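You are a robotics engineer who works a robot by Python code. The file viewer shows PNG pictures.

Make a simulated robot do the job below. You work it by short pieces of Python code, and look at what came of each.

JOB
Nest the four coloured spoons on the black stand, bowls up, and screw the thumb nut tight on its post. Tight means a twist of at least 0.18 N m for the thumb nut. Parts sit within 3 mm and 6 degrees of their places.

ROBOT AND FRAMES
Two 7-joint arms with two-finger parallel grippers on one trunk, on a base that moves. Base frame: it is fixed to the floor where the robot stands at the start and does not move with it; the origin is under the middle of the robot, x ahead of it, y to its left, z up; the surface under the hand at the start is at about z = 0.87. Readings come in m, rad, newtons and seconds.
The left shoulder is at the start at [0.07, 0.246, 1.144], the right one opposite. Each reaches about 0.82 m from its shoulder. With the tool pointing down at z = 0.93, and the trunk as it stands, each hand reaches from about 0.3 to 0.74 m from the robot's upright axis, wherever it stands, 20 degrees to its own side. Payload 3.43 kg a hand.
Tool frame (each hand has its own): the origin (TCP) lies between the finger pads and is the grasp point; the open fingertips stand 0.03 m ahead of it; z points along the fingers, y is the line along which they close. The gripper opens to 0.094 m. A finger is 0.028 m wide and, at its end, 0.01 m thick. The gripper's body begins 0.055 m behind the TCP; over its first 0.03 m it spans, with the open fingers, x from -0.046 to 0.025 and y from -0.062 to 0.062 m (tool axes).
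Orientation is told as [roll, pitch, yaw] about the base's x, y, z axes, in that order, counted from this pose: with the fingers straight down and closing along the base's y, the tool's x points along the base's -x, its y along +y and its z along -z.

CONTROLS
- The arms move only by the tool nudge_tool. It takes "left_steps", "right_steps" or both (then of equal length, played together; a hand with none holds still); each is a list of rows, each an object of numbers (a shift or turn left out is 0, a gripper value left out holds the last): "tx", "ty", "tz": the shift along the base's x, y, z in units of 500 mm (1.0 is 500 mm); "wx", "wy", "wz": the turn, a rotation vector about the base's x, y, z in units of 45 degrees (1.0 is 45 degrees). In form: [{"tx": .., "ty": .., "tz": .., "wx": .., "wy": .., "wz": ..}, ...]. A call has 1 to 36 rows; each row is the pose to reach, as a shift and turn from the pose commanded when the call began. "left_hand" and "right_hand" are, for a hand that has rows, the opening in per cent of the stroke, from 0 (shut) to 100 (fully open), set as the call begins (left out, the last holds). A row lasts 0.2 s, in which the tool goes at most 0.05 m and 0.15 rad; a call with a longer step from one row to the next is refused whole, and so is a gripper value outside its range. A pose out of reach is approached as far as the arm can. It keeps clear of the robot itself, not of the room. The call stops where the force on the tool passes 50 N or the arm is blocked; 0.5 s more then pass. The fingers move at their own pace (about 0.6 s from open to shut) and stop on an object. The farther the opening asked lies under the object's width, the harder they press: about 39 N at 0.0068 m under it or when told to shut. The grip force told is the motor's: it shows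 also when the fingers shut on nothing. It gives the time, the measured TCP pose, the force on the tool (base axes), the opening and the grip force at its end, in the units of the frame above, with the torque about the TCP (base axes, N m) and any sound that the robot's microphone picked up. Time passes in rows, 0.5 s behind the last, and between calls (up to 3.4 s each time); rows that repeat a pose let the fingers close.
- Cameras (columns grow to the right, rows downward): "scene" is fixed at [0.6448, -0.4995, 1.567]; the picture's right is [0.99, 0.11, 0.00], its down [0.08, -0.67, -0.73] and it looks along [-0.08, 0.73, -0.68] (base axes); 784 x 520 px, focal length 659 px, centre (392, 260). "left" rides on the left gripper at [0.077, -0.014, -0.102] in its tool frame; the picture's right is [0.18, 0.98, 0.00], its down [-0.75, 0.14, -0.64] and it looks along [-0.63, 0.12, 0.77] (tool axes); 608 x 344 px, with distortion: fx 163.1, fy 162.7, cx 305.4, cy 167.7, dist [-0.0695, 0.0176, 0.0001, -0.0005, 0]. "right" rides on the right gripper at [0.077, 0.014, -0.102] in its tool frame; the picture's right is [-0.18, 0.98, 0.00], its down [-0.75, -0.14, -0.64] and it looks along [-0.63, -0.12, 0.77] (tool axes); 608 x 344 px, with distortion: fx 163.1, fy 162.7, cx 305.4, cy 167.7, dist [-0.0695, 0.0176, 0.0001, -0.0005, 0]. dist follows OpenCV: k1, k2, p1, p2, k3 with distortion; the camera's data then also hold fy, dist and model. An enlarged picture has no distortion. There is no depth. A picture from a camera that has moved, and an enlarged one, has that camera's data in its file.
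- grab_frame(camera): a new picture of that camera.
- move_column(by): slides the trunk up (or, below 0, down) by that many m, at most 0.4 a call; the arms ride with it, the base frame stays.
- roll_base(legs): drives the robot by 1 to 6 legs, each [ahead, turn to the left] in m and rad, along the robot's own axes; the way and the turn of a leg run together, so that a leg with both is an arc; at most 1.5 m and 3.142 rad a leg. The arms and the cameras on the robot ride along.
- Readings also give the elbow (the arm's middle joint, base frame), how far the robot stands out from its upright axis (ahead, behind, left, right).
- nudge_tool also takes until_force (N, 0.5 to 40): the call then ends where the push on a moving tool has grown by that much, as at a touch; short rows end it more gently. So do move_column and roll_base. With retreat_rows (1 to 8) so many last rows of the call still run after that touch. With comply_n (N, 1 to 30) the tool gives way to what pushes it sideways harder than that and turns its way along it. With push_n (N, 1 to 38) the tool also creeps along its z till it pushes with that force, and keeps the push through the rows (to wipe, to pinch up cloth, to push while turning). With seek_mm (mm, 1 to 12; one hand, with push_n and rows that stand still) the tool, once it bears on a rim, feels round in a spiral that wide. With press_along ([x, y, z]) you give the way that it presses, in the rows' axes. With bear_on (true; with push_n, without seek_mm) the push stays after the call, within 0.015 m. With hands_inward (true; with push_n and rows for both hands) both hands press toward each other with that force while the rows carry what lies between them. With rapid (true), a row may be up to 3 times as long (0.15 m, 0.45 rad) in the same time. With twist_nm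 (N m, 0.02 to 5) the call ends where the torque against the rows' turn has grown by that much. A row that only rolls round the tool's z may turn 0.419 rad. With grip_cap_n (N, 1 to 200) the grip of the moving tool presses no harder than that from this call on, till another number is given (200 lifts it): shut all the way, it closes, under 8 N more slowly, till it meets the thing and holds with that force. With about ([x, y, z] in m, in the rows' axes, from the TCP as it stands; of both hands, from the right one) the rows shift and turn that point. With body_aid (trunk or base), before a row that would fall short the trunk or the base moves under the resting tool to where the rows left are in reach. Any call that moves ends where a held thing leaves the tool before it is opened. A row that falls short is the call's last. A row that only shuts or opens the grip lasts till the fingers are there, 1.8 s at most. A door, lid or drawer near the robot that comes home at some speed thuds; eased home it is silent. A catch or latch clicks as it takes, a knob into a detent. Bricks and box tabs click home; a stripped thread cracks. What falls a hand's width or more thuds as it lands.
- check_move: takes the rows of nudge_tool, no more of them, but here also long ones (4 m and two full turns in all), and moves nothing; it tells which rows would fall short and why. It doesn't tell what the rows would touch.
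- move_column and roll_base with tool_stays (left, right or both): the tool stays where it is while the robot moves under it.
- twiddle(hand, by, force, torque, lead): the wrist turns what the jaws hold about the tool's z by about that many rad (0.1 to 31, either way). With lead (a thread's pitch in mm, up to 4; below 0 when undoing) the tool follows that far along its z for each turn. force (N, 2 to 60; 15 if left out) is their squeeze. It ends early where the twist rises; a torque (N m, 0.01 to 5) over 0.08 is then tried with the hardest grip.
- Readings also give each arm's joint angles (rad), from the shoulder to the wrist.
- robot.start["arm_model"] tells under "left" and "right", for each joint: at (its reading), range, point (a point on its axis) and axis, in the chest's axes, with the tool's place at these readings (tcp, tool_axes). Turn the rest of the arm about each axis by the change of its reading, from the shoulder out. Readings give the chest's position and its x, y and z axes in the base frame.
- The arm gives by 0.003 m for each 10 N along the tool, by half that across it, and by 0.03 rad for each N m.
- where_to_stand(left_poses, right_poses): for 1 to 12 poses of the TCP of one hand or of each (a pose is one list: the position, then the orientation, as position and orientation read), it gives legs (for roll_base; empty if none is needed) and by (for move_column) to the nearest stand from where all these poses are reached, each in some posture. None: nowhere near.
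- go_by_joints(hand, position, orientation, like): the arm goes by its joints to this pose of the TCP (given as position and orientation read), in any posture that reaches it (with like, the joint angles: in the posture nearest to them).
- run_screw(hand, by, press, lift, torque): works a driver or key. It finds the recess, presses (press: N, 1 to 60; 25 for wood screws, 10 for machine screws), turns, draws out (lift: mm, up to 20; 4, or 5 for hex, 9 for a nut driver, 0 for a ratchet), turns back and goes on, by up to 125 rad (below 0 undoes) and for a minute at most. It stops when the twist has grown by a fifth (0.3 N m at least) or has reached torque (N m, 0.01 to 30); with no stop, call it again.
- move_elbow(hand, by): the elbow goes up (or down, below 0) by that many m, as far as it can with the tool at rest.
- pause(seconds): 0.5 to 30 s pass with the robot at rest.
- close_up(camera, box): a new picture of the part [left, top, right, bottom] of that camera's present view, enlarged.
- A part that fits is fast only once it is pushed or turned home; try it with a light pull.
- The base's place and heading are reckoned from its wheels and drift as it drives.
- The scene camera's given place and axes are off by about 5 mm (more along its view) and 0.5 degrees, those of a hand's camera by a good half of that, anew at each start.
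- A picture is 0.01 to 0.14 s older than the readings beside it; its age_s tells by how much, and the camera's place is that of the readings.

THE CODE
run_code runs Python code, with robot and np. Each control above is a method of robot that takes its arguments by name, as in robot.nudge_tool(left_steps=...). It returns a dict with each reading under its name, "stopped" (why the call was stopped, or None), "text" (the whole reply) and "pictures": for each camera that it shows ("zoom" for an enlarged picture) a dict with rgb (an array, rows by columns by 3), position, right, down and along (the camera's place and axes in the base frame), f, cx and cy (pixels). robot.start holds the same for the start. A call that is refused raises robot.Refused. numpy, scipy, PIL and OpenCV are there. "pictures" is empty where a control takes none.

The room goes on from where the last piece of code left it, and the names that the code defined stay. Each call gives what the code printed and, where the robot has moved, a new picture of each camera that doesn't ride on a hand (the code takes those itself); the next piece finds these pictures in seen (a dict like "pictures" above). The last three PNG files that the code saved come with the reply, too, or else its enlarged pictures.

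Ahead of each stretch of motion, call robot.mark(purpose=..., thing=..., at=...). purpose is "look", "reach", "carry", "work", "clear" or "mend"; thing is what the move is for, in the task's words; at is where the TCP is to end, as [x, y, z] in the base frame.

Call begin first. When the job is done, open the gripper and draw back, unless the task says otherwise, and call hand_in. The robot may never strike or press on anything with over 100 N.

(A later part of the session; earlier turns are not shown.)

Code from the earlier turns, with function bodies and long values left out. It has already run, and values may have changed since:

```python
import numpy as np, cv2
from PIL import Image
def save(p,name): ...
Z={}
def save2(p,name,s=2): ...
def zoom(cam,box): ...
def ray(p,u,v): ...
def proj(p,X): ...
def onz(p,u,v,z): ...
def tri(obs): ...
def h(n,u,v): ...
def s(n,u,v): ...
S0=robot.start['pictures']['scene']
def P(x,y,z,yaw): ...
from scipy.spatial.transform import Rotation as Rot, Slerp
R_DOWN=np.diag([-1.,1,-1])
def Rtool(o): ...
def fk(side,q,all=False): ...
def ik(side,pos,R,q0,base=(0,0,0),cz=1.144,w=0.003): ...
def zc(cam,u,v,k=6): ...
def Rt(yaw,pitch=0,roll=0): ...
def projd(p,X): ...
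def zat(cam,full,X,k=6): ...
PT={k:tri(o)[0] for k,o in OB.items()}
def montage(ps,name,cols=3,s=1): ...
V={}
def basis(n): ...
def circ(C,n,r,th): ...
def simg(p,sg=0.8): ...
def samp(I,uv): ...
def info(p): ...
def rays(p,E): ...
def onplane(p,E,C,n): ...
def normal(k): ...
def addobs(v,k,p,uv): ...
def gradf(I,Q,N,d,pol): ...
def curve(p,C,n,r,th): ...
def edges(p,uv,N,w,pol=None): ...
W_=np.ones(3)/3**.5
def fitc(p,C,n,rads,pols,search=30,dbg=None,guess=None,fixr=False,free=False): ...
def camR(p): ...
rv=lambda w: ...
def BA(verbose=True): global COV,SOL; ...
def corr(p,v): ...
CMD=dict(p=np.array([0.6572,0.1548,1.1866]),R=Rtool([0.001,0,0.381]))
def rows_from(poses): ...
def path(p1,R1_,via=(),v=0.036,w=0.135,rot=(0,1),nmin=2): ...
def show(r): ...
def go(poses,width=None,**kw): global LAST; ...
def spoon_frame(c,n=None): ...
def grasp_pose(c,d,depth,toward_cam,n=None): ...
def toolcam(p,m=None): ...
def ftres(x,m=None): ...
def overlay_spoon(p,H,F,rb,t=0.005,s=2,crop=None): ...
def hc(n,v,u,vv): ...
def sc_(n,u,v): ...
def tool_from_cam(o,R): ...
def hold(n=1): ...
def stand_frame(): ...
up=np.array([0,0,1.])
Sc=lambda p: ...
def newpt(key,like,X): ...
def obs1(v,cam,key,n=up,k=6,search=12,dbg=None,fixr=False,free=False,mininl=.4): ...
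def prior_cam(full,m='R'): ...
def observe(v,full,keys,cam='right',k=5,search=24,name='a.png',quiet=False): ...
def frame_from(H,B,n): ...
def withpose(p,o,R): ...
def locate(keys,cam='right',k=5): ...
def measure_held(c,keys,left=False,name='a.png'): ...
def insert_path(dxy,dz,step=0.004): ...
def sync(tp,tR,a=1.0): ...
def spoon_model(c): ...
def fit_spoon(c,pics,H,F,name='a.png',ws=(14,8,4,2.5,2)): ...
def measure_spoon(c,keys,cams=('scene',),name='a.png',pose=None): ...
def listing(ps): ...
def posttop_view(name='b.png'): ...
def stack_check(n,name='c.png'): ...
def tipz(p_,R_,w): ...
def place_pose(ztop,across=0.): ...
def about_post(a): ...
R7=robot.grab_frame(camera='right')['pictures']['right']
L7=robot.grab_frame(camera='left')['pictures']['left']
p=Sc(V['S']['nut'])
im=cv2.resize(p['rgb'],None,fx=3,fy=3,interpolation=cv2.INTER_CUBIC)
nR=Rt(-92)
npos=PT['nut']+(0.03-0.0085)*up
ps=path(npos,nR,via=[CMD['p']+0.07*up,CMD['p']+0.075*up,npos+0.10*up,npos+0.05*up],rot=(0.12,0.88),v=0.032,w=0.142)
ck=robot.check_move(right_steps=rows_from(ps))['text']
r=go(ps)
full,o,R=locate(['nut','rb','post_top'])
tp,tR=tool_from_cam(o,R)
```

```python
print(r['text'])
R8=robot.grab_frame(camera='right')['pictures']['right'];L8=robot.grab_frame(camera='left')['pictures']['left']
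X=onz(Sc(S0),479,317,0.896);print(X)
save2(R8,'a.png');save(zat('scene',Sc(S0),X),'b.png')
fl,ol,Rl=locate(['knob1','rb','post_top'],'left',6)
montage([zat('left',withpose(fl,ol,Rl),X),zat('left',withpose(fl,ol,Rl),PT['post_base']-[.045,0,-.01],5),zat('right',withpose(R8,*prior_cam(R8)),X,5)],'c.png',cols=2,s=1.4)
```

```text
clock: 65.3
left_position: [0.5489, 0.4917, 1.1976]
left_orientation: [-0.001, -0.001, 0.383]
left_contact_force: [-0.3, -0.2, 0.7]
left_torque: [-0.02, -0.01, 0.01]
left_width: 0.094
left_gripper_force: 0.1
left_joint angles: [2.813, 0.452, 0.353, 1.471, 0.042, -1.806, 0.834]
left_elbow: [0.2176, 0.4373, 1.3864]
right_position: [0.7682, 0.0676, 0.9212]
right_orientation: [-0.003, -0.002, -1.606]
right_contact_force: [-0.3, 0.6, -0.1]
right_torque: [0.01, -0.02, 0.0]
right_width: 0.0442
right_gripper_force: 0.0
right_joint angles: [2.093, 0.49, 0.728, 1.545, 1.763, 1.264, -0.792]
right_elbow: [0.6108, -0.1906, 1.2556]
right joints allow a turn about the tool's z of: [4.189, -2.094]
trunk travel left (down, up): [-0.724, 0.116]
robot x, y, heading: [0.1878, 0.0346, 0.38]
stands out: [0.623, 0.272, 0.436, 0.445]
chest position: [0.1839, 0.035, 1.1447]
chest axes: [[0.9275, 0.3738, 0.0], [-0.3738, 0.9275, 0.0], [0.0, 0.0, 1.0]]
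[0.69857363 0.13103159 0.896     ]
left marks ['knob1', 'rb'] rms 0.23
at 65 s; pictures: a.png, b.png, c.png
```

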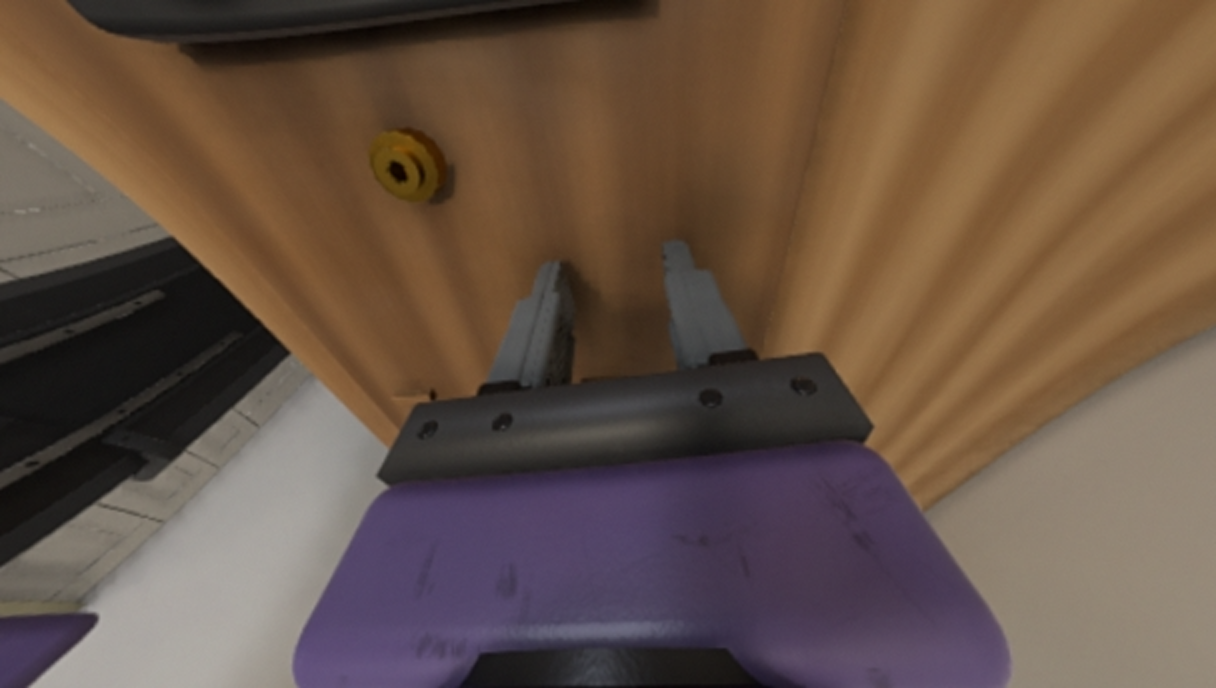

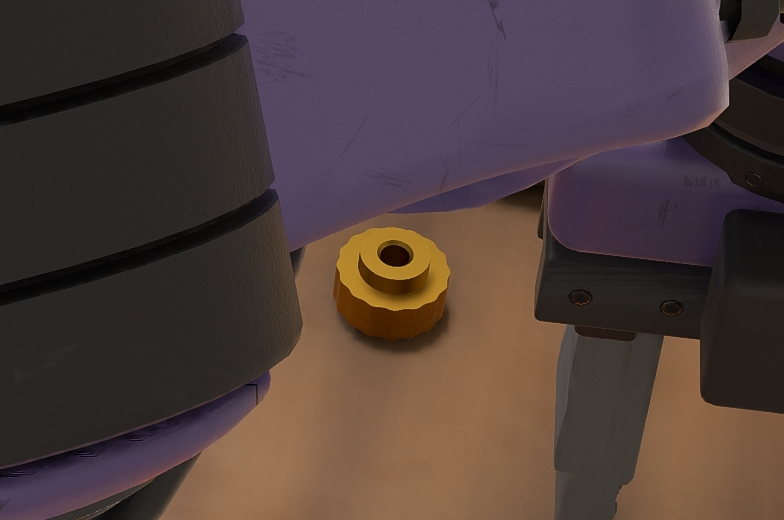

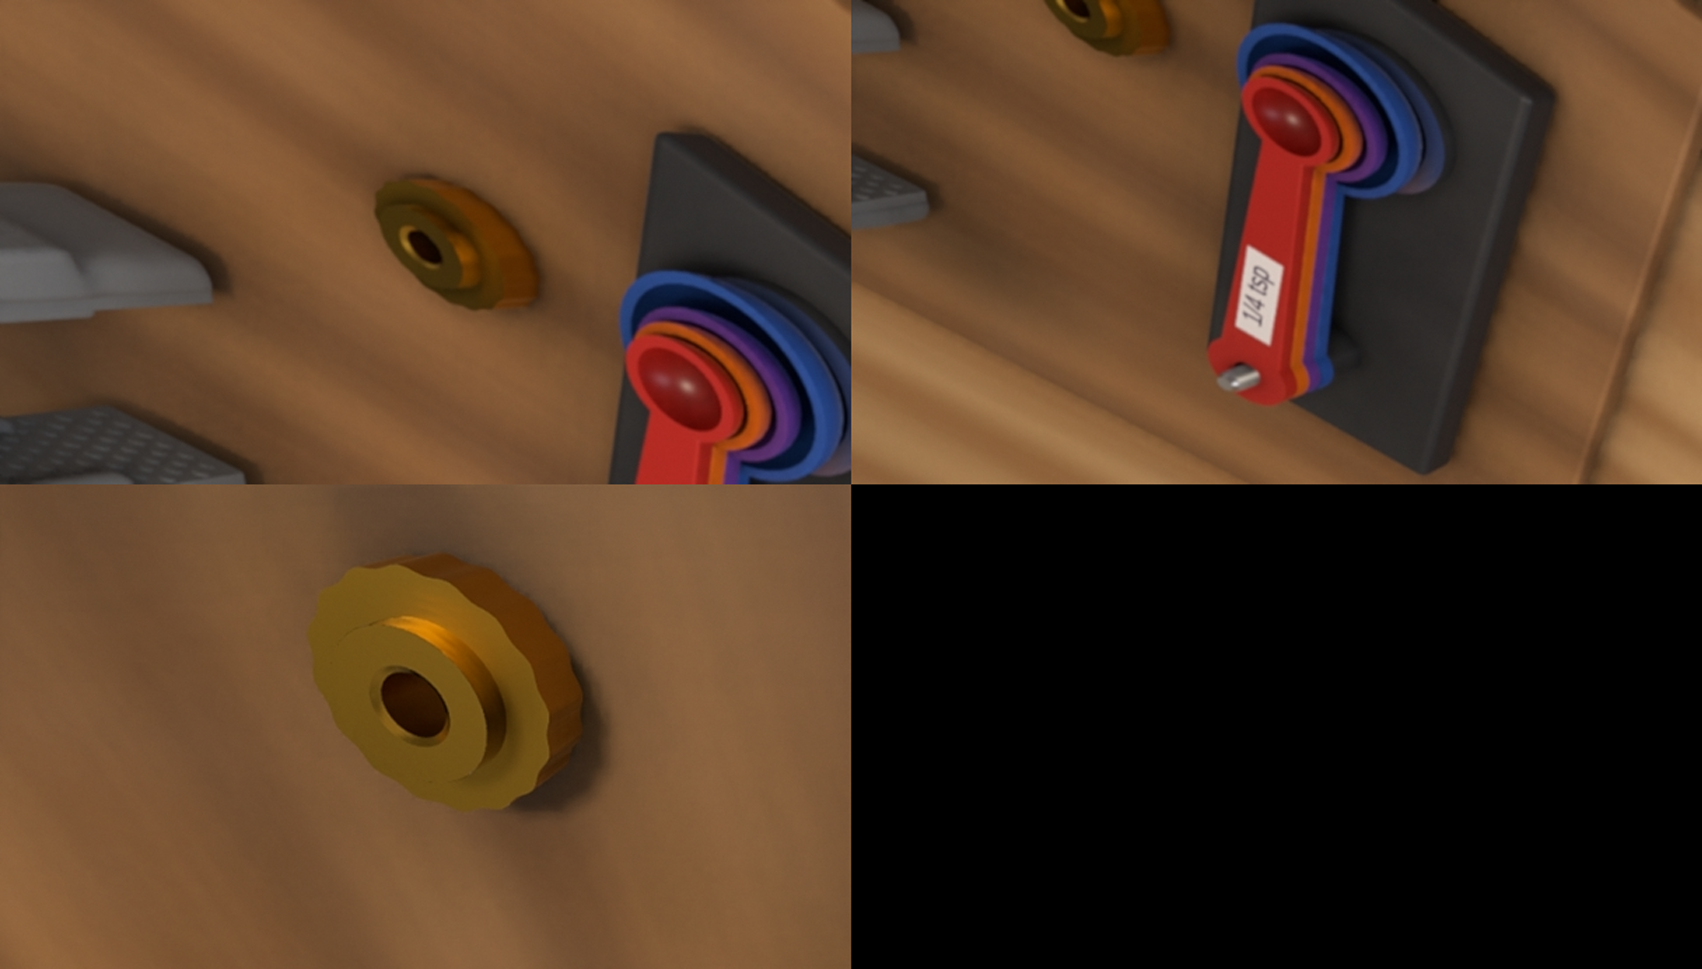

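```python
dbg=[];ob=[];oR,RR=prior_cam(R8)
for cam,fu,oo,R_ in(('scene',S0,*SOL['cams']['S']),('left',fl,ol,Rl),('right',R8,oR,RR)):
    p=withpose(zat(cam,withpose(fu,oo,R_),X),oo,R_);f=fitc(p,X,up,[.0032],[W_],dbg=dbg);ob.append((p,*f['uv']));print(cam,f['C'],f['inl'])
print(tri(ob),tri(ob[:2]))
NUT=tri(ob[:2])[0];ZB=PT['red_hole'][2]-0.0056;print(ZB,PT['nut'][2]-ZB)
# gripper outline from the start picture, in tool axes
t0=np.array([.4844+.003,-.066+.002,1.1856])
def intool(p,u,v,y): return np.round(R_DOWN.T@(onplane(Sc(p),np.array([u,v],float),t0+[0,y,0],np.array([0,1.,0]))[0]-t0),3)
print('box',intool(Z['fing'],553,141,-.016),intool(Z['fing'],573,68,.016),intool(S0,311,141,.016),intool(S0,306,195,-.016),intool(S0,305,163,-.016))
print('flange',intool(S0,292,110,0),intool(S0,197,110,0),'wrist',intool(S0,290,30,0),'cam',intool(S0,125,112,.014),intool(S0,143,132,.014),'tip',intool(Z['fing'],438,484,-.057),intool(Z['fing'],333,476,-.057))
def Ra(az,th): return rv([0,0,np.radians(az)])@rv([0,-np.radians(th),0])@np.diag([1.,-1,-1])
base=(0.1839,0.035,0.383);Rb=rv([0,0,.383]);qn=np.array(r['right_joint angles'])
for az in(30,45,60):
    q=qn
    for th,Pw in((30,NUT),(65,NUT),(20,[.71,.085,.9]),(-25,[.71,.085,.895])):
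        R_=Ra(az,th);p_=np.array(Pw)-R_@[-.007,0,.025];q,e=ik('right',p_,R_,q,base)
        print(az,th,np.round(q,2),round(e,4),np.round(fk('right',q,True)[2][[3,5]]@Rb.T+[base[0],base[1],1.144],2).tolist())
montage(dbg,'a.png')
```

```text
scene [0.69915241 0.13244282 0.896     ] 0.7916666666666666
left [0.69863316 0.13422808 0.896     ] 0.8888888888888888
right [0.69796162 0.13427231 0.896     ] 0.5972222222222222
(array([0.69867787, 0.13381556, 0.89556132]), [np.float64(0.9), np.float64(0.2), np.float64(1.0)]) (array([0.69921676, 0.13339448, 0.89496595]), [np.float64(0.0), np.float64(0.0)])
0.8807403178937241 0.015371856055284572
box [-0.046 -0.016 -0.061] [-0.044  0.016 -0.062] [-0.044  0.016 -0.092] [-0.044 -0.016 -0.062] [-0.046 -0.016 -0.093]
flange [-0.036  0.    -0.128] [ 0.038  0.    -0.123] wrist [-0.041  0.    -0.19 ] cam [ 0.106  0.014 -0.108] [ 0.095  0.014 -0.091] tip [-0.014 -0.057  0.03 ] [ 0.016 -0.057  0.031]
30 30 [1.88 0.68 1.07 2.06 0.75 1.23 1.07] 0.0002 [[0.62, -0.23, 1.2], [0.61, 0.08, 1.08]]
30 65 [ 1.7   0.73  0.93  2.27 -0.4   1.51  1.53] 0.0001 [[0.62, -0.24, 1.16], [0.53, 0.04, 0.99]]
30 20 [1.69 0.87 1.33 2.03 0.84 1.45 0.67] 0.0001 [[0.61, -0.28, 1.16], [0.65, 0.05, 1.1]]
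30 -25 [ 1.65  0.43  1.27  1.21  1.27  2.1  -0.11] 0.0002 [[0.63, -0.15, 1.16], [0.79, 0.13, 1.09]]
45 30 [1.89 0.76 1.06 2.07 0.87 1.05 0.8 ] 0.0002 [[0.61, -0.25, 1.2], [0.63, 0.06, 1.08]]
45 65 [ 1.48  1.    1.13  2.28 -0.37  1.04  1.39] 0.0002 [[0.59, -0.31, 1.12], [0.56, -0.0, 0.99]]
45 20 [1.63 0.92 1.39 2.02 0.91 1.39 0.37] 0.0002 [[0.6, -0.29, 1.15], [0.66, 0.04, 1.1]]
45 -25 [ 1.69  0.37  1.21  1.22  1.22  2.12 -0.34] 0.0002 [[0.63, -0.14, 1.17], [0.78, 0.15, 1.09]]
60 30 [1.94 0.79 0.99 2.04 1.09 0.86 0.47] 0.0002 [[0.61, -0.26, 1.21], [0.65, 0.05, 1.08]]
60 65 [ 1.26  1.15  1.4   2.22 -0.11  0.55  1.18] 0.0003 [[0.56, -0.35, 1.09], [0.6, -0.03, 0.99]]
60 20 [1.56 0.95 1.47 2.   0.99 1.36 0.04] 0.0002 [[0.6, -0.3, 1.14], [0.68, 0.03, 1.1]]
60 -25 [ 1.72  0.34  1.17  1.26  1.18  2.12 -0.54] 0.0002 [[0.63, -0.13, 1.17], [0.76, 0.17, 1.09]]
at 65 s; pictures: a.png
```

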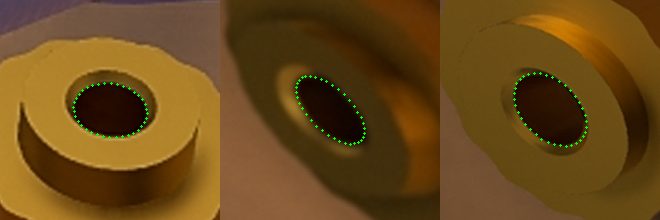

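```python
def path_pt(Pt,W1,R1_,via=(),**kw):
    """like path, but for a point Pt fixed in the tool"""
    sv=CMD['p'];CMD['p']=sv+CMD['R']@Pt
    try: ps=path(W1,R1_,via,**kw)
    finally: CMD['p']=sv
    return [(w-R_@Pt,R_) for w,R_ in ps]
BODY=np.array([[sx*.014,sy*.032,.03] for sx in(1,-1) for sy in(1,-1)]+[[-.046,sy*.017,-.06] for sy in(1,-1)]+[[sx*.025,sy*.062,-.055] for sx in(1,-1) for sy in(1,-1)]+[[.107,.014,-.108],[.096,.014,-.09],[-.06,0,-.2]])
def clear(p_,R_):
    z=(p_+BODY@R_.T)[:,2]-ZB;return np.round(np.array([z[:4].min(),z[4:6].min(),z[6:10].min(),z[10:12].min(),z[12]])*1e3,1)
def prep(ps,Pt):
    for p_,R_ in ps: print(np.round(p_+R_@Pt,3),clear(p_,R_))
    ck=robot.check_move(right_steps=rows_from(ps))['text'];print(ck);assert 'every row' in ck
tp,tR=tool_from_cam(oR,RR);sync((tp+np.array(r['right_position']))/2,tR,.7)
P1=np.array([-.0067,0,.025]);W1=np.r_[NUT[:2],ZB+.0104];AZ=30;hd=rv([0,0,np.radians(AZ)])[:,0]
W0=CMD['p']+CMD['R']@P1;pre=W1+.026*up-.008*hd
ps=path_pt(P1,pre,Ra(AZ,65),via=[W0+.06*up,pre+.025*up-.02*hd],v=.02,w=.11);prep(ps,P1)
print(robot.check_move(right_steps=rows_from([ps[-1],(W1-Ra(AZ,65)@P1,Ra(AZ,65)),(np.array([.71,.085,.895])-Ra(AZ,-25)@P1,Ra(AZ,-25)),(np.array([.71,.085,.895])-Ra(AZ,65)@P1,Ra(AZ,65))]))['text'])
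robot.mark(purpose='mend',thing='thumb nut',at=(W1-Ra(AZ,65)@P1).tolist())
r=go(ps,width=.04)
full,o,R=locate(['knob1','rb']);tp,tR=tool_from_cam(o,R)
print((tp-CMD['p'])*1e3,Rot.from_matrix(tR@CMD['R'].T).as_rotvec()*1e3)
save2(full,'a.png');save(zat('scene',Sc(S0),NUT),'b.png');save2(zat('left',withpose(fl,ol,Rl),NUT+.01*up,4),'c.png')
```

```text
[0.767 0.061 0.901] [ 14.3 103.5  98.3 138.6 243.2]
[0.766 0.062 0.91 ] [ 22.1 109.2 104.1 154.3 247.9]
[0.761 0.065 0.919] [ 29.9 113.7 108.9 170.7 250. ]
[0.754 0.07  0.927] [ 35.8 115.6 111.4 184.3 248.3]
[0.746 0.075 0.932] [ 40.1 115.1 111.8 195.  243.2]
[0.738 0.081 0.936] [ 42.8 112.4 110.3 202.9 234.8]
[0.728 0.088 0.938] [ 44.2 107.8 107.2 208.2 223.4]
[0.719 0.095 0.938] [ 44.4 101.4 102.6 210.8 209.4]
[0.71  0.102 0.937] [ 43.6  93.5  96.7 211.1 193.2]
[0.702 0.109 0.935] [ 41.8  84.4  89.8 209.  174.9]
[0.696 0.115 0.932] [ 39.3  74.2  82.1 204.8 155. ]
[0.692 0.121 0.928] [ 36.2  63.2  73.8 198.6 133.9]
[0.69  0.125 0.924] [ 32.6  51.7  65.  190.5 111.8]
[0.691 0.128 0.92 ] [ 29.5  42.   57.6 182.7  93.3]
[0.692 0.129 0.917] [ 27.7  36.7  53.6 178.1  83.2]
every row is in reach
every row is in reach
t 69.7 stopped: None | pos [0.6753, 0.1186, 0.9319] ori [0.011, 1.13, -2.607] F [-0.6, 0.2, -0.7] T [-0.01, 0.01, -0.04] w 0.0402 g 0.1
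   meas-cmd mm [ 0.2 -0.9 -1.9] mrad [-6.3  1.5  1. ] q [1.927, 0.635, 0.771, 2.33, -0.302, 1.508, 1.674] elbow [0.6208, -0.2242, 1.2083] chest z 1.1447
    ["right joints allow a turn about the tool's z of: [2.618, -2.443]"]
right marks ['knob1', 'rb'] rms 0.79
[-0.3325934  -1.92164925 -2.43253315] [-7.27088071  2.21164013  0.59539746]
at 70 s; pictures: scene, a.png, b.png, c.png
```

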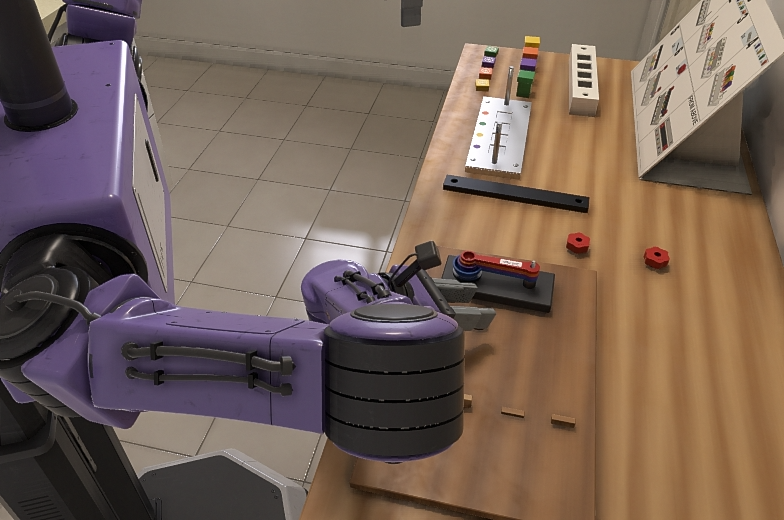

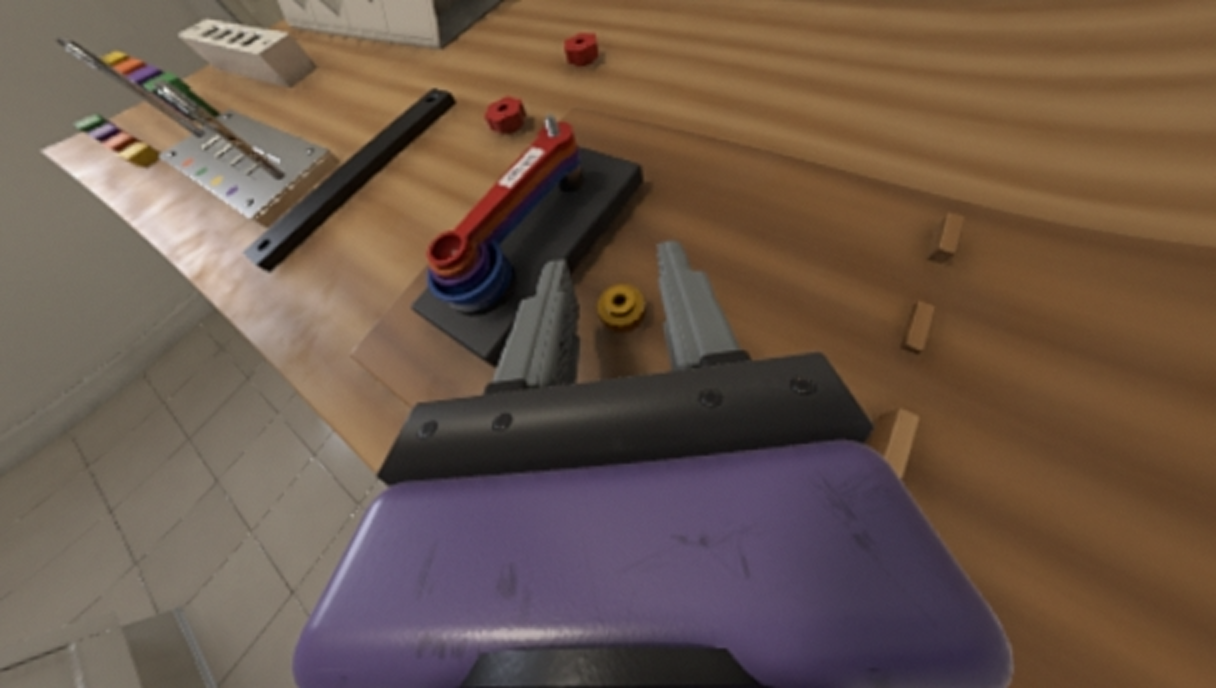

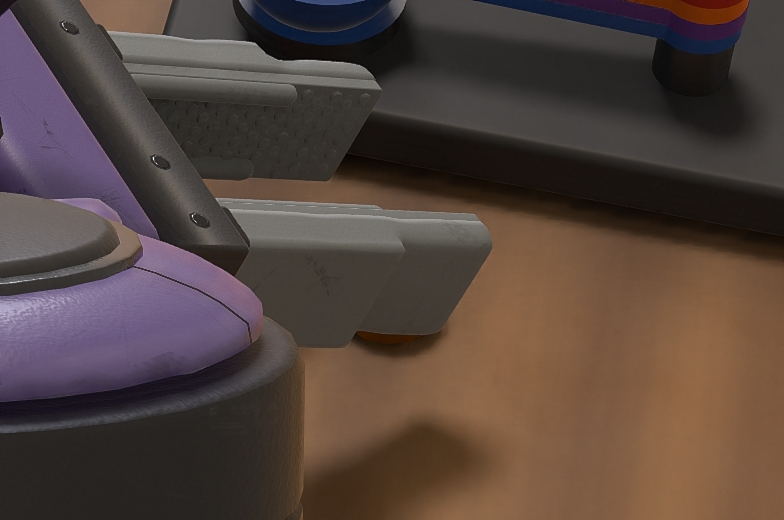

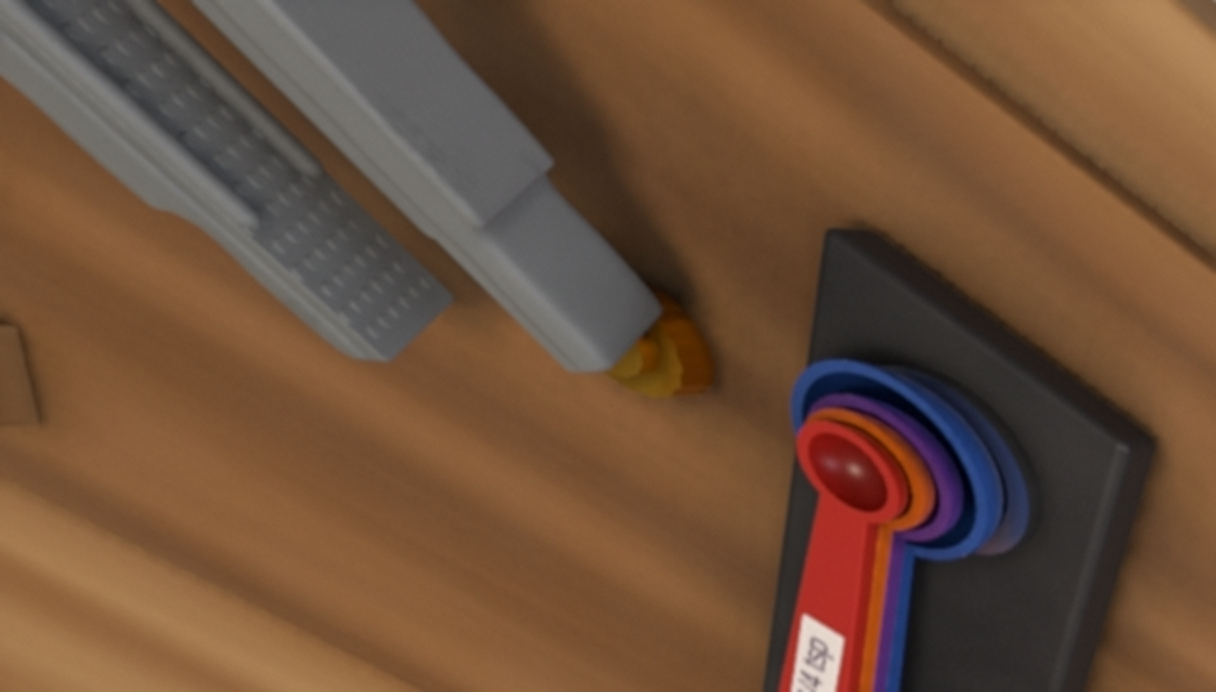

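```python
newpt('nut2','nut',NUT)
MK=['knob1','rb','nut2']
full,o,R=locate(MK);tp,tR=tool_from_cam(o,R);print((tp-CMD['p'])*1e3)
sync(tp,tR,.75)
ps=path_pt(P1,W1,Ra(AZ,65),via=[W1+.014*up],v=.008)
r=go(ps,until_force=5)
full,o,R=locate(MK);tp,tR=tool_from_cam(o,R);print((tp-CMD['p'])*1e3,'P in tool',tR.T@(W1-tp)*1e3,clear(tp,tR))
save2(zc('right',305,140,3),'a.png');save(zat('scene',Sc(S0),NUT),'b.png');save2(zat('left',withpose(fl,ol,Rl),NUT+.01*up,4),'c.png')
```

```text
right marks ['knob1', 'rb'] rms 0.79
[-0.33339861 -1.92079661 -2.43211301]
t 71.2 stopped: None | pos [0.6838, 0.1242, 0.9068] ori [-0.006, 1.132, -2.622] F [0.3, 0.2, 0.3] T [0.01, -0.02, 0.02] w 0.0402 g 0.0
   meas-cmd mm [ 1.8  0.7 -1. ] mrad [1.  3.4 1.4] q [1.855, 0.6, 0.761, 2.26, -0.36, 1.501, 1.714] elbow [0.6254, -0.2133, 1.1917] chest z 1.1447
    ["right joints allow a turn about the tool's z of: [2.618, -2.443]"]
right marks ['knob1', 'rb'] rms 1.19
[-0.24961061 -0.11151198 -0.81288758] P in tool [-5.81603523  0.06387373 24.91040844] [  0.7   9.9  26.7 151.3  56.6]
at 71 s; pictures: scene, a.png, b.png, c.png
```

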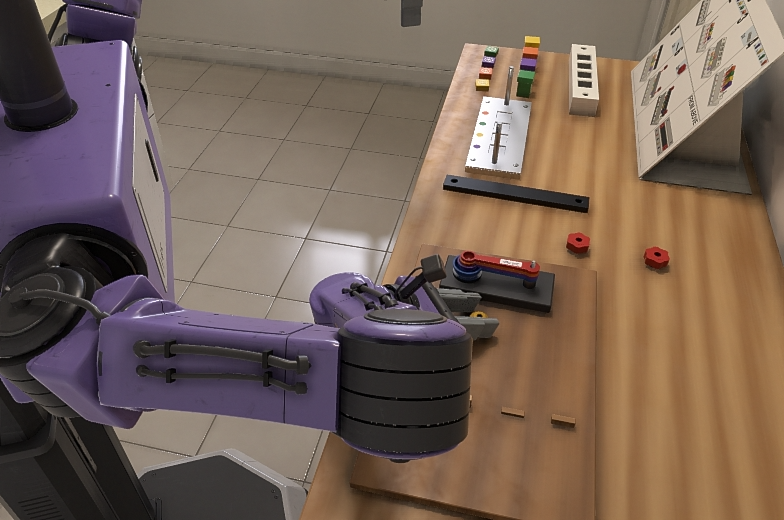

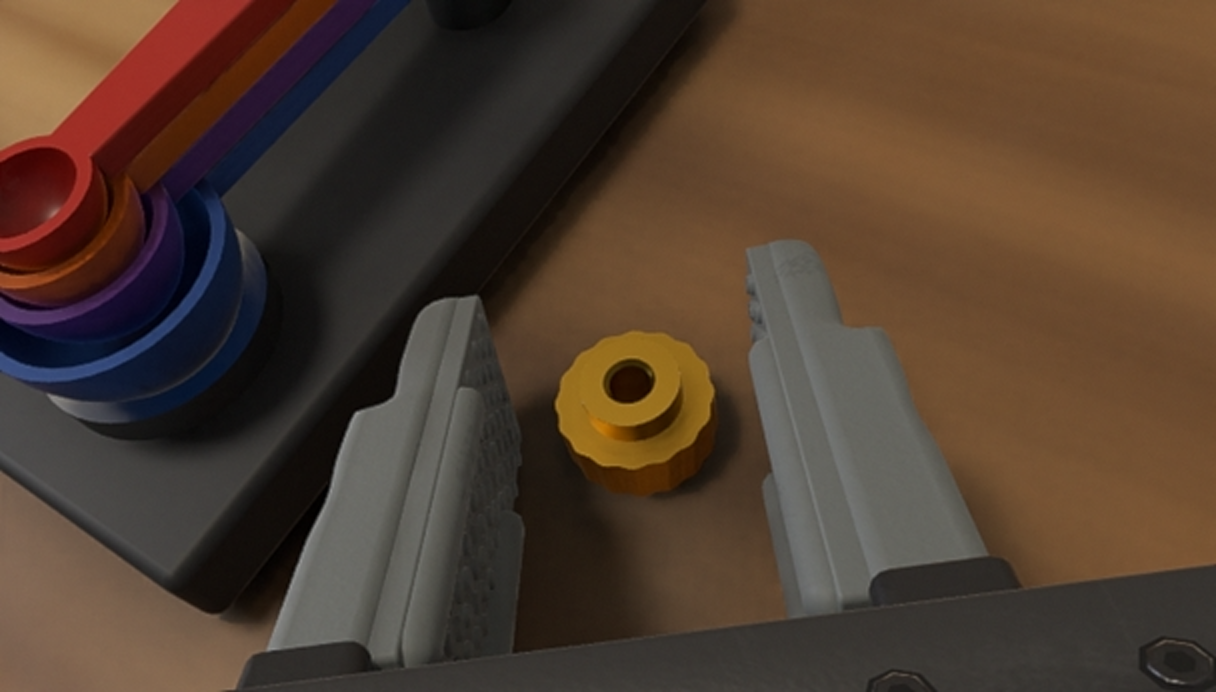

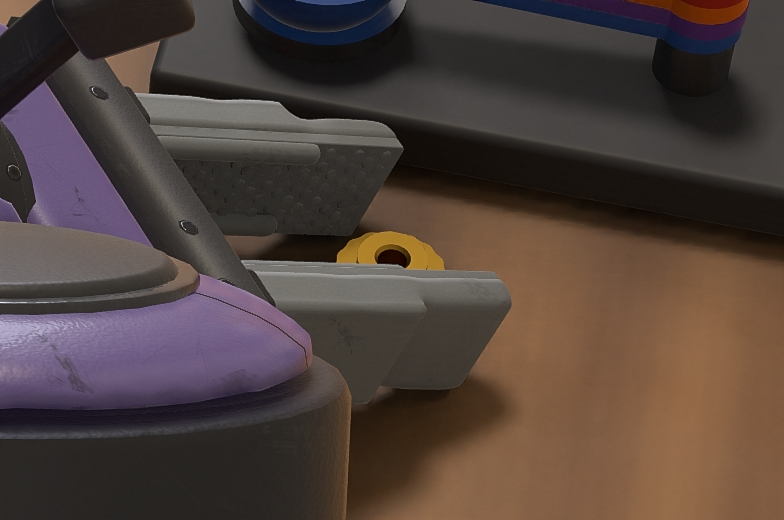

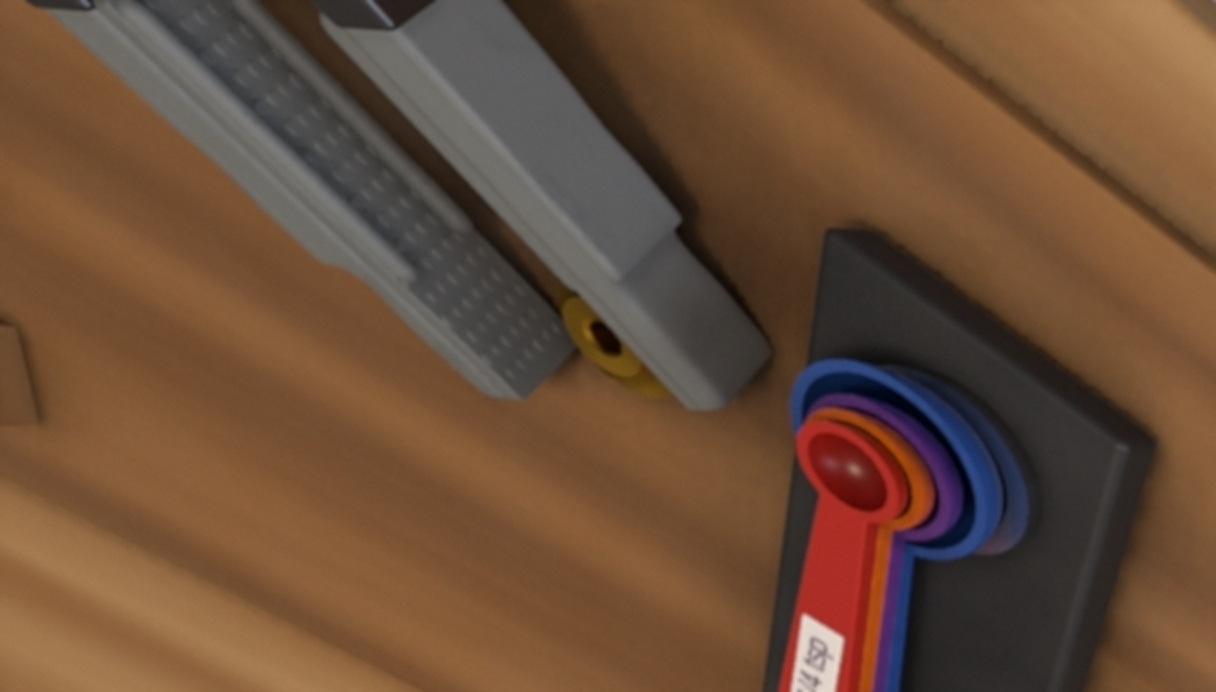

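```python
sync(tp,tR,1);pb=zc('right',310,150,6)
r=go(hold(1),width=0,grip_cap_n=16)
pa=zc('right',310,150,6)
def nut_overlay(p,Pn,ax,s=2):
    """Pn: centre of the knurl's boss-side face; ax: toward the boss"""
    im=cv2.resize(p['rgb'],None,fx=s,fy=s,interpolation=cv2.INTER_CUBIC)
    for z,r_,col in((0,.013,(0,255,0)),(-.010,.013,(0,255,255)),(.005,.008,(255,0,0)),(.005,.0042,(255,0,0)),(-.0104,.0032,(0,255,255))):
        for e in proj(p,circ(Pn+z*ax,ax,r_,np.linspace(0,6.28,int(r_*3000)+6))): cv2.circle(im,(int(round((e[0]+.5)*s-.5)),int(round((e[1]+.5)*s-.5))),1,col,-1)
    return im
NP=tR.T@(W1-tp);NA=tR.T@up
montage([nut_overlay(toolcam(pb),NP,NA),nut_overlay(toolcam(pa),NP,NA)],'a.png',cols=1)
```

```text
t 72.4 stopped: None | pos [0.6838, 0.1243, 0.9068] ori [-0.004, 1.134, -2.621] F [-0.2, 0.3, 1.5] T [-0.03, -0.03, 0.0] w 0.0242 g 14.0
   meas-cmd mm [ 2.   0.9 -0.2] mrad [-0.7 -1.3  1.2] q [1.854, 0.599, 0.761, 2.26, -0.36, 1.501, 1.714] elbow [0.6254, -0.2133, 1.1917] chest z 1.1447
    ['right_mean force: [0.04, 0.15, 0.57]', "right joints allow a turn about the tool's z of: [2.618, -2.443]"]
at 72 s; pictures: scene, a.png
```

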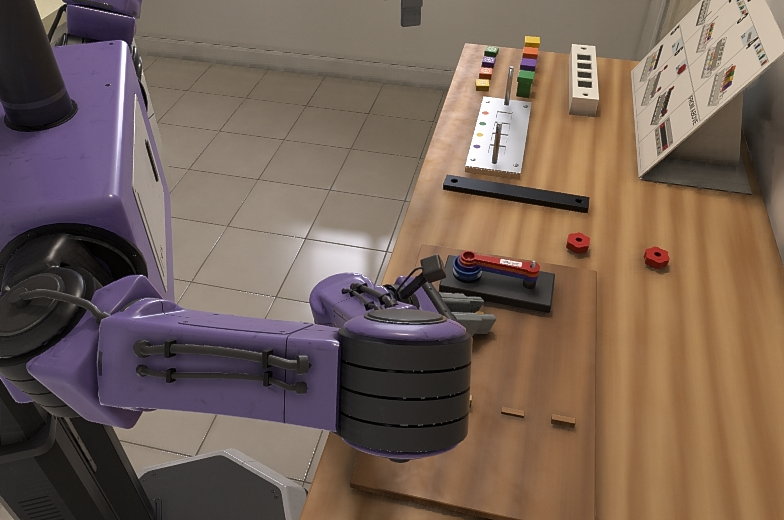

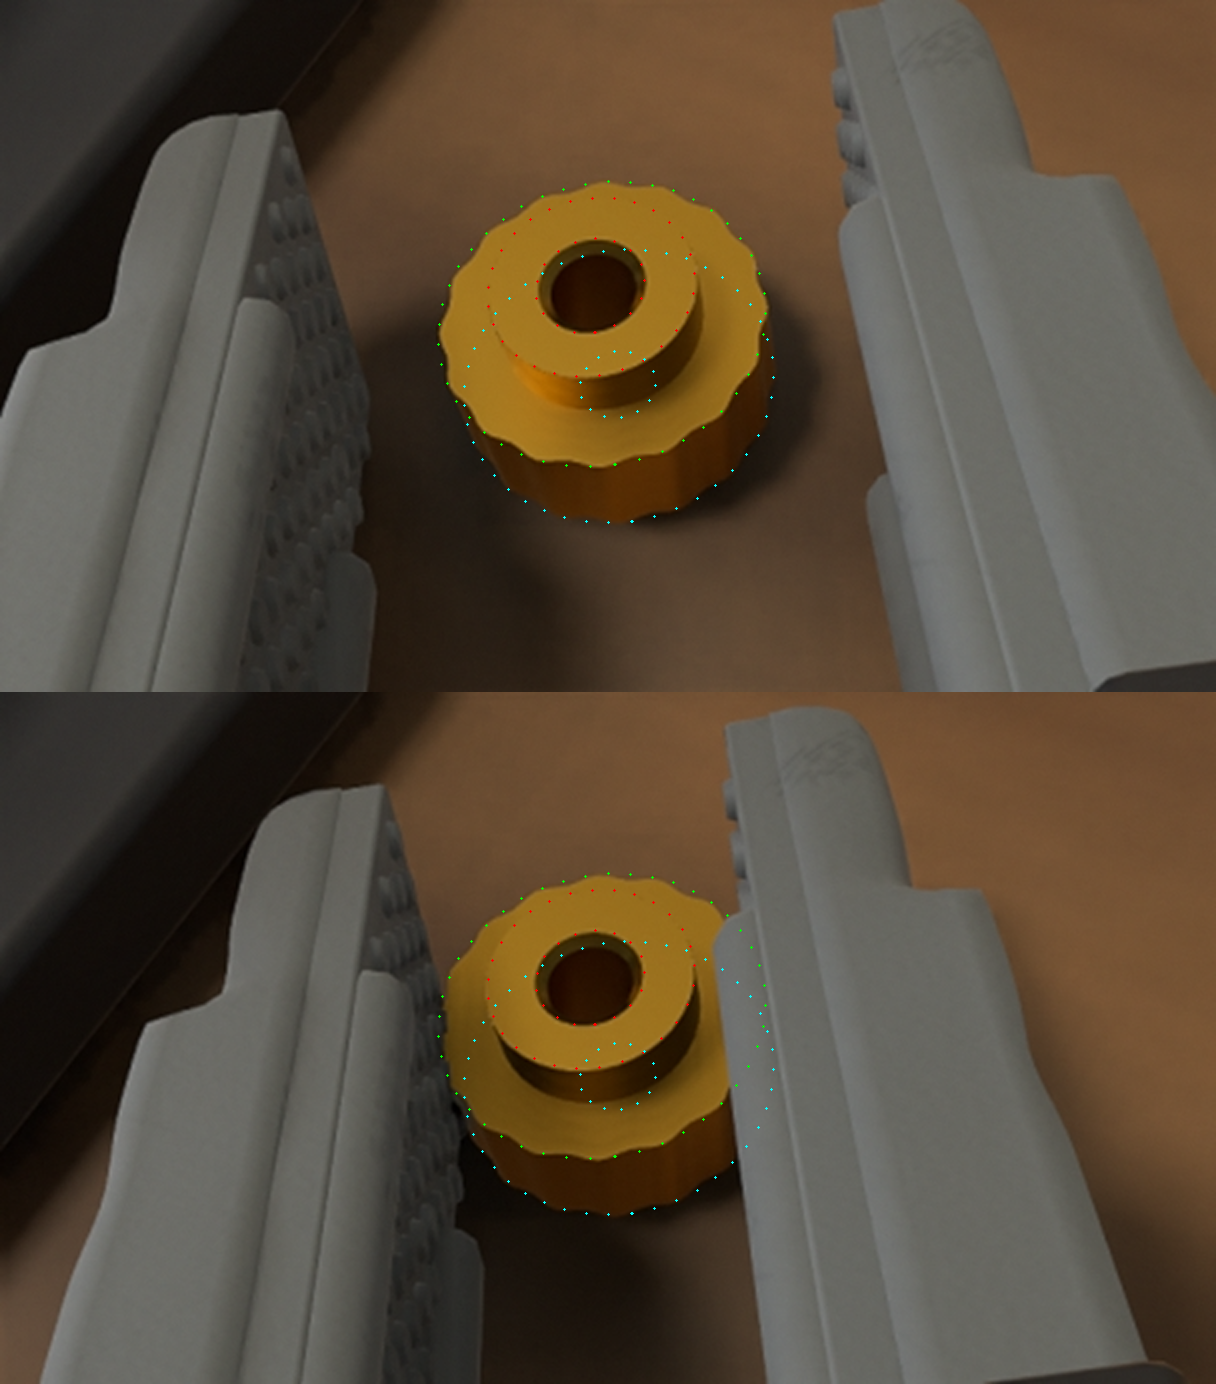

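```python
R2_=Ra(AZ,-21.5);W2=np.array([.71,.085,ZB+.0136]);W0=CMD['p']+CMD['R']@NP
ps=path_pt(NP,W2+.005*up,R2_,via=[W0+.028*up,W2+.025*up],v=.012,w=.115,rot=(0.02,0.98));prep(ps,NP)
print(R2_@NA)
robot.mark(purpose='mend',thing='thumb nut',at=(W2-R2_@NP).tolist())
r=go(ps)
full,o,R=locate(['knob1','rb','post_top']);tp,tR=tool_from_cam(o,R);print((tp-CMD['p'])*1e3,'P',tp+tR@NP-[0,0,ZB],tR@NA,clear(tp,tR))
Image.fromarray(nut_overlay(toolcam(zc('right',310,150,6)),NP,NA)).save('a.png')
Image.fromarray(nut_overlay(Sc(zat('scene',Sc(S0),W2)),tp+tR@NP,tR@NA,1.5)).save('b.png')
fl,ol,Rl=locate(['knob1','rb'],'left',6)
Image.fromarray(nut_overlay(withpose(zat('left',withpose(fl,ol,Rl),W2),ol,Rl),tp+tR@NP,tR@NA)).save('c.png')
```

```text
[0.699 0.133 0.896] [  5.7  15.8  32.4 156.8  63.7]
[0.7   0.13  0.903] [ 12.3  30.2  45.7 167.9  89. ]
[0.701 0.126 0.907] [ 16.2  44.2  57.9 176.1 116.5]
[0.702 0.123 0.909] [ 18.8  56.5  68.4 181.1 141.5]
[0.702 0.12  0.911] [ 20.7  67.8  77.7 183.5 164.4]
[0.703 0.116 0.912] [ 22.3  78.1  85.9 183.6 185.3]
[0.704 0.113 0.913] [ 23.6  87.5  93.  181.5 203.9]
[0.705 0.109 0.913] [ 24.6  95.8  99.1 177.3 220.2]
[0.705 0.106 0.913] [ 25.5 103.2 104.1 171.1 233.9]
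[0.706 0.103 0.913] [ 26.1 109.3 107.9 163.  245. ]
[0.707 0.099 0.913] [ 26.4 114.3 110.5 153.  253.2]
[0.708 0.096 0.912] [ 25.1 117.8 109.5 141.1 258.3]
[0.708 0.093 0.91 ] [ 21.6 119.8 103.8 127.4 260.3]
[0.709 0.089 0.908] [ 17.3 119.8  96.4 111.6 258.6]
[0.71  0.086 0.904] [ 11.8 117.   87.7  96.  253.2]
[0.71  0.085 0.899] [  6.6 112.3  81.7  88.2 247.7]
every row is in reach
[0.86286649 0.50157281 0.06233881]
t 76.1 stopped: None | pos [0.7245, 0.0948, 0.9224] ori [0.002, -0.376, -2.621] F [-0.1, -0.1, -0.3] T [-0.02, -0.01, 0.02] w 0.0241 g 14.1
   meas-cmd mm [1.9 2.5 2. ] mrad [-2.  -0.3 -2.3] q [1.888, 0.365, 0.922, 1.29, 1.681, 1.801, -0.017] elbow [0.6232, -0.1407, 1.2133] chest z 1.1447
    ["right joints allow a turn about the tool's z of: [2.967, -2.967]"]
right marks ['rb'] rms 0.2
[1.5850674  1.71506528 0.07538932] P [0.71160431 0.08671784 0.01866295] [0.86414771 0.49925397 0.06319981] [  6.6 112.3  81.6  88.4 247.8]
left marks ['knob1', 'rb'] rms 0.17
at 76 s; pictures: scene, a.png, b.png, c.png
```

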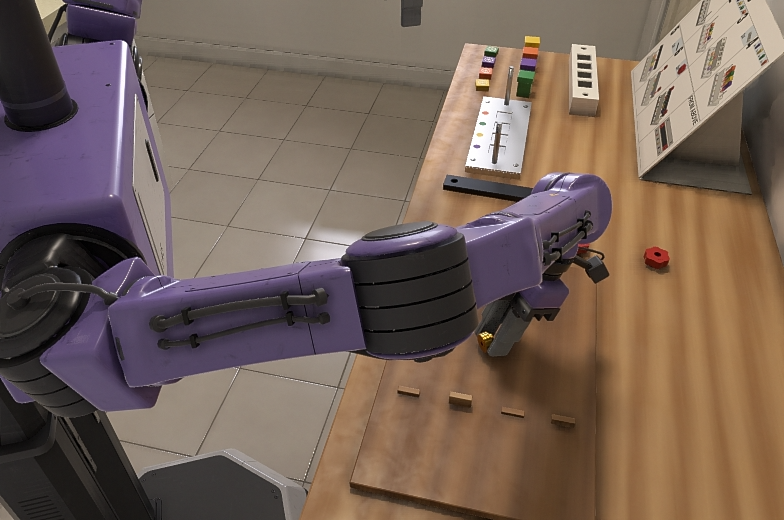

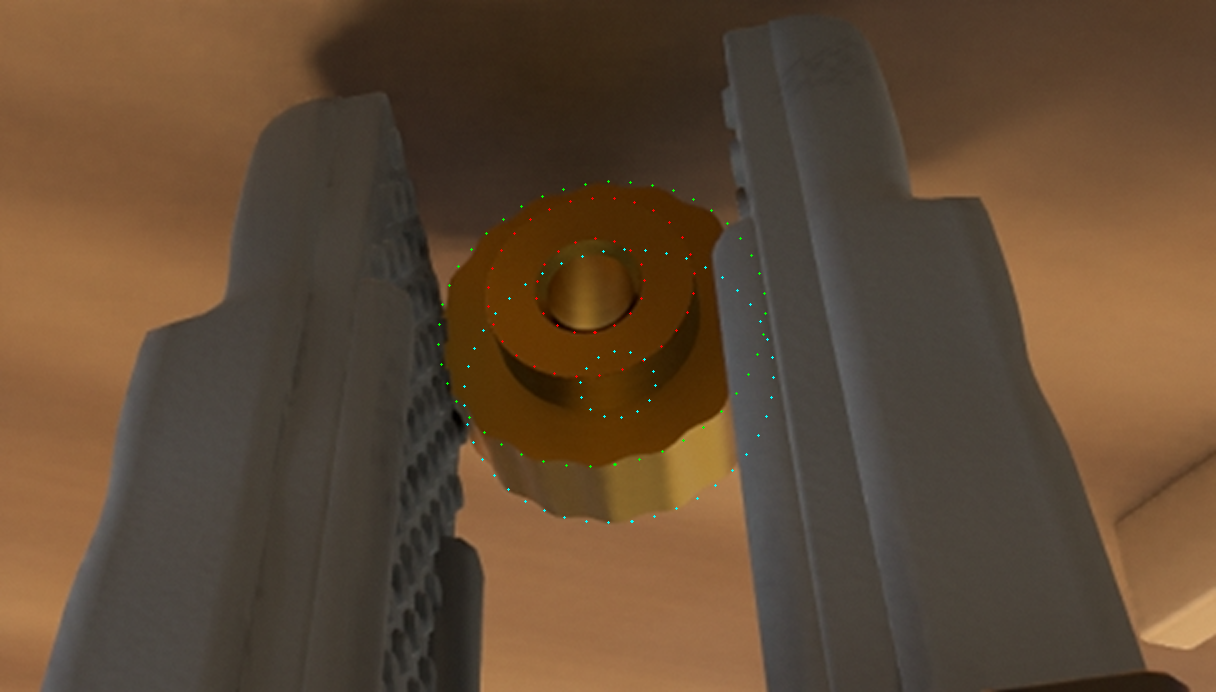

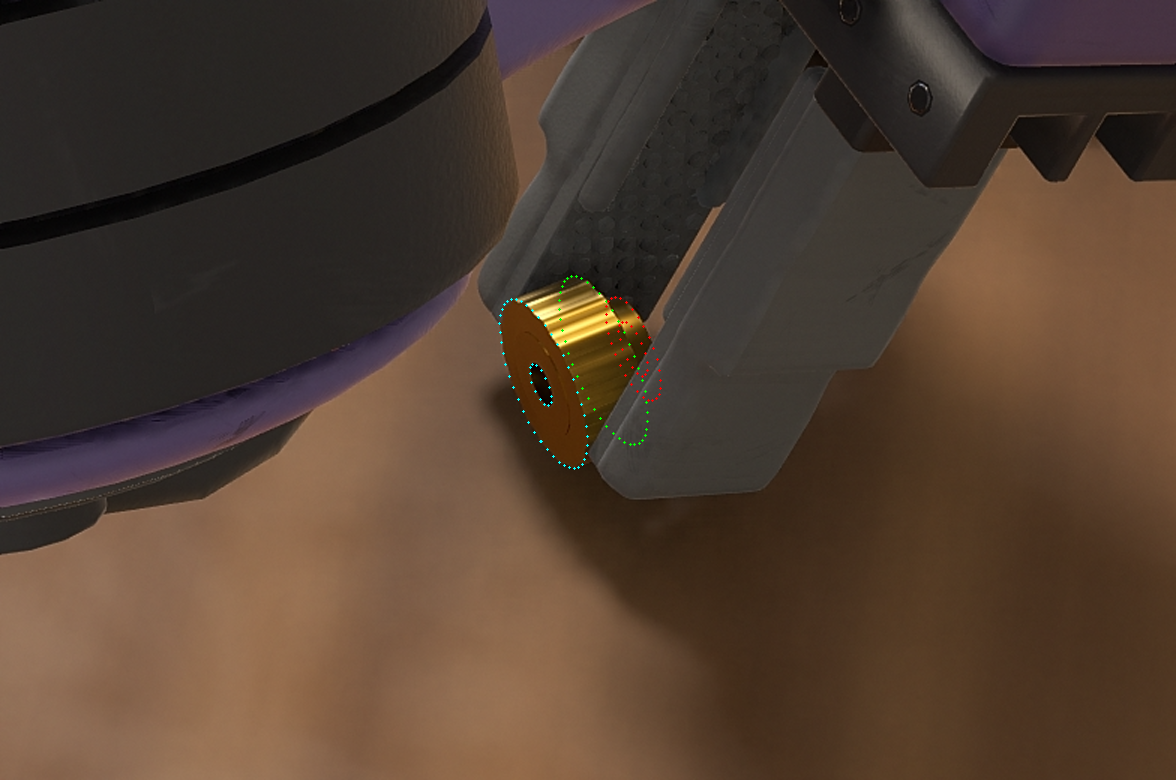

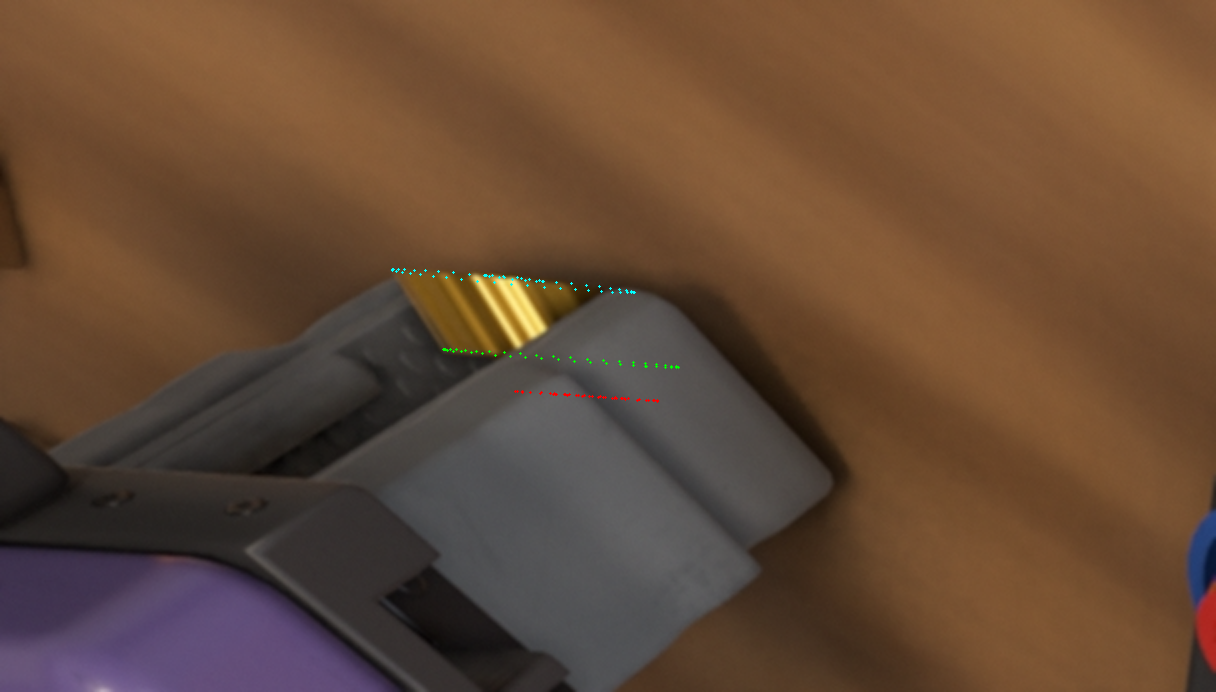

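```python
sync(tp,tR,1);W0=tp+tR@NP;R2_=Ra(AZ,-23)
ps=[(W0-z*up-R2_@NP,R2_) for z in(.0015,.003,.004,.0048,.0055,.006)]
r=go(ps,until_force=2.5)
full,o,R=locate(['knob1','rb','post_top']);tp,tR=tool_from_cam(o,R);print((tp-CMD['p'])*1e3,'P',tp+tR@NP-[0,0,ZB],tR@NA,clear(tp,tR))
Image.fromarray(nut_overlay(toolcam(zc('right',310,150,6)),NP,NA)).save('a.png')
Image.fromarray(nut_overlay(Sc(zat('scene',Sc(S0),W2)),tp+tR@NP,tR@NA,1.5)).save('b.png')
```

```text
t 77.5 stopped: None | pos [0.7246, 0.0942, 0.9142] ori [-0.01, -0.397, -2.607] F [0.5, 0.7, 2.2] T [-0.02, -0.06, 0.03] w 0.0241 g 13.8
   meas-cmd mm [-0.  -0.1  0.1] mrad [10.2  0.8  7.1] q [1.868, 0.349, 0.916, 1.255, 1.686, 1.819, -0.056] elbow [0.623, -0.1342, 1.2101] chest z 1.1447
    ["right joints allow a turn about the tool's z of: [3.142, -2.967]"]
right marks ['rb'] rms 0.14
[-0.09331533  0.28643016  0.56125896] P [0.71159856 0.08709941 0.01313456] [0.86013154 0.50832532 0.04217946] [  0.6 106.8  74.6  79.9 241.6]
at 78 s; pictures: scene, a.png, b.png
```

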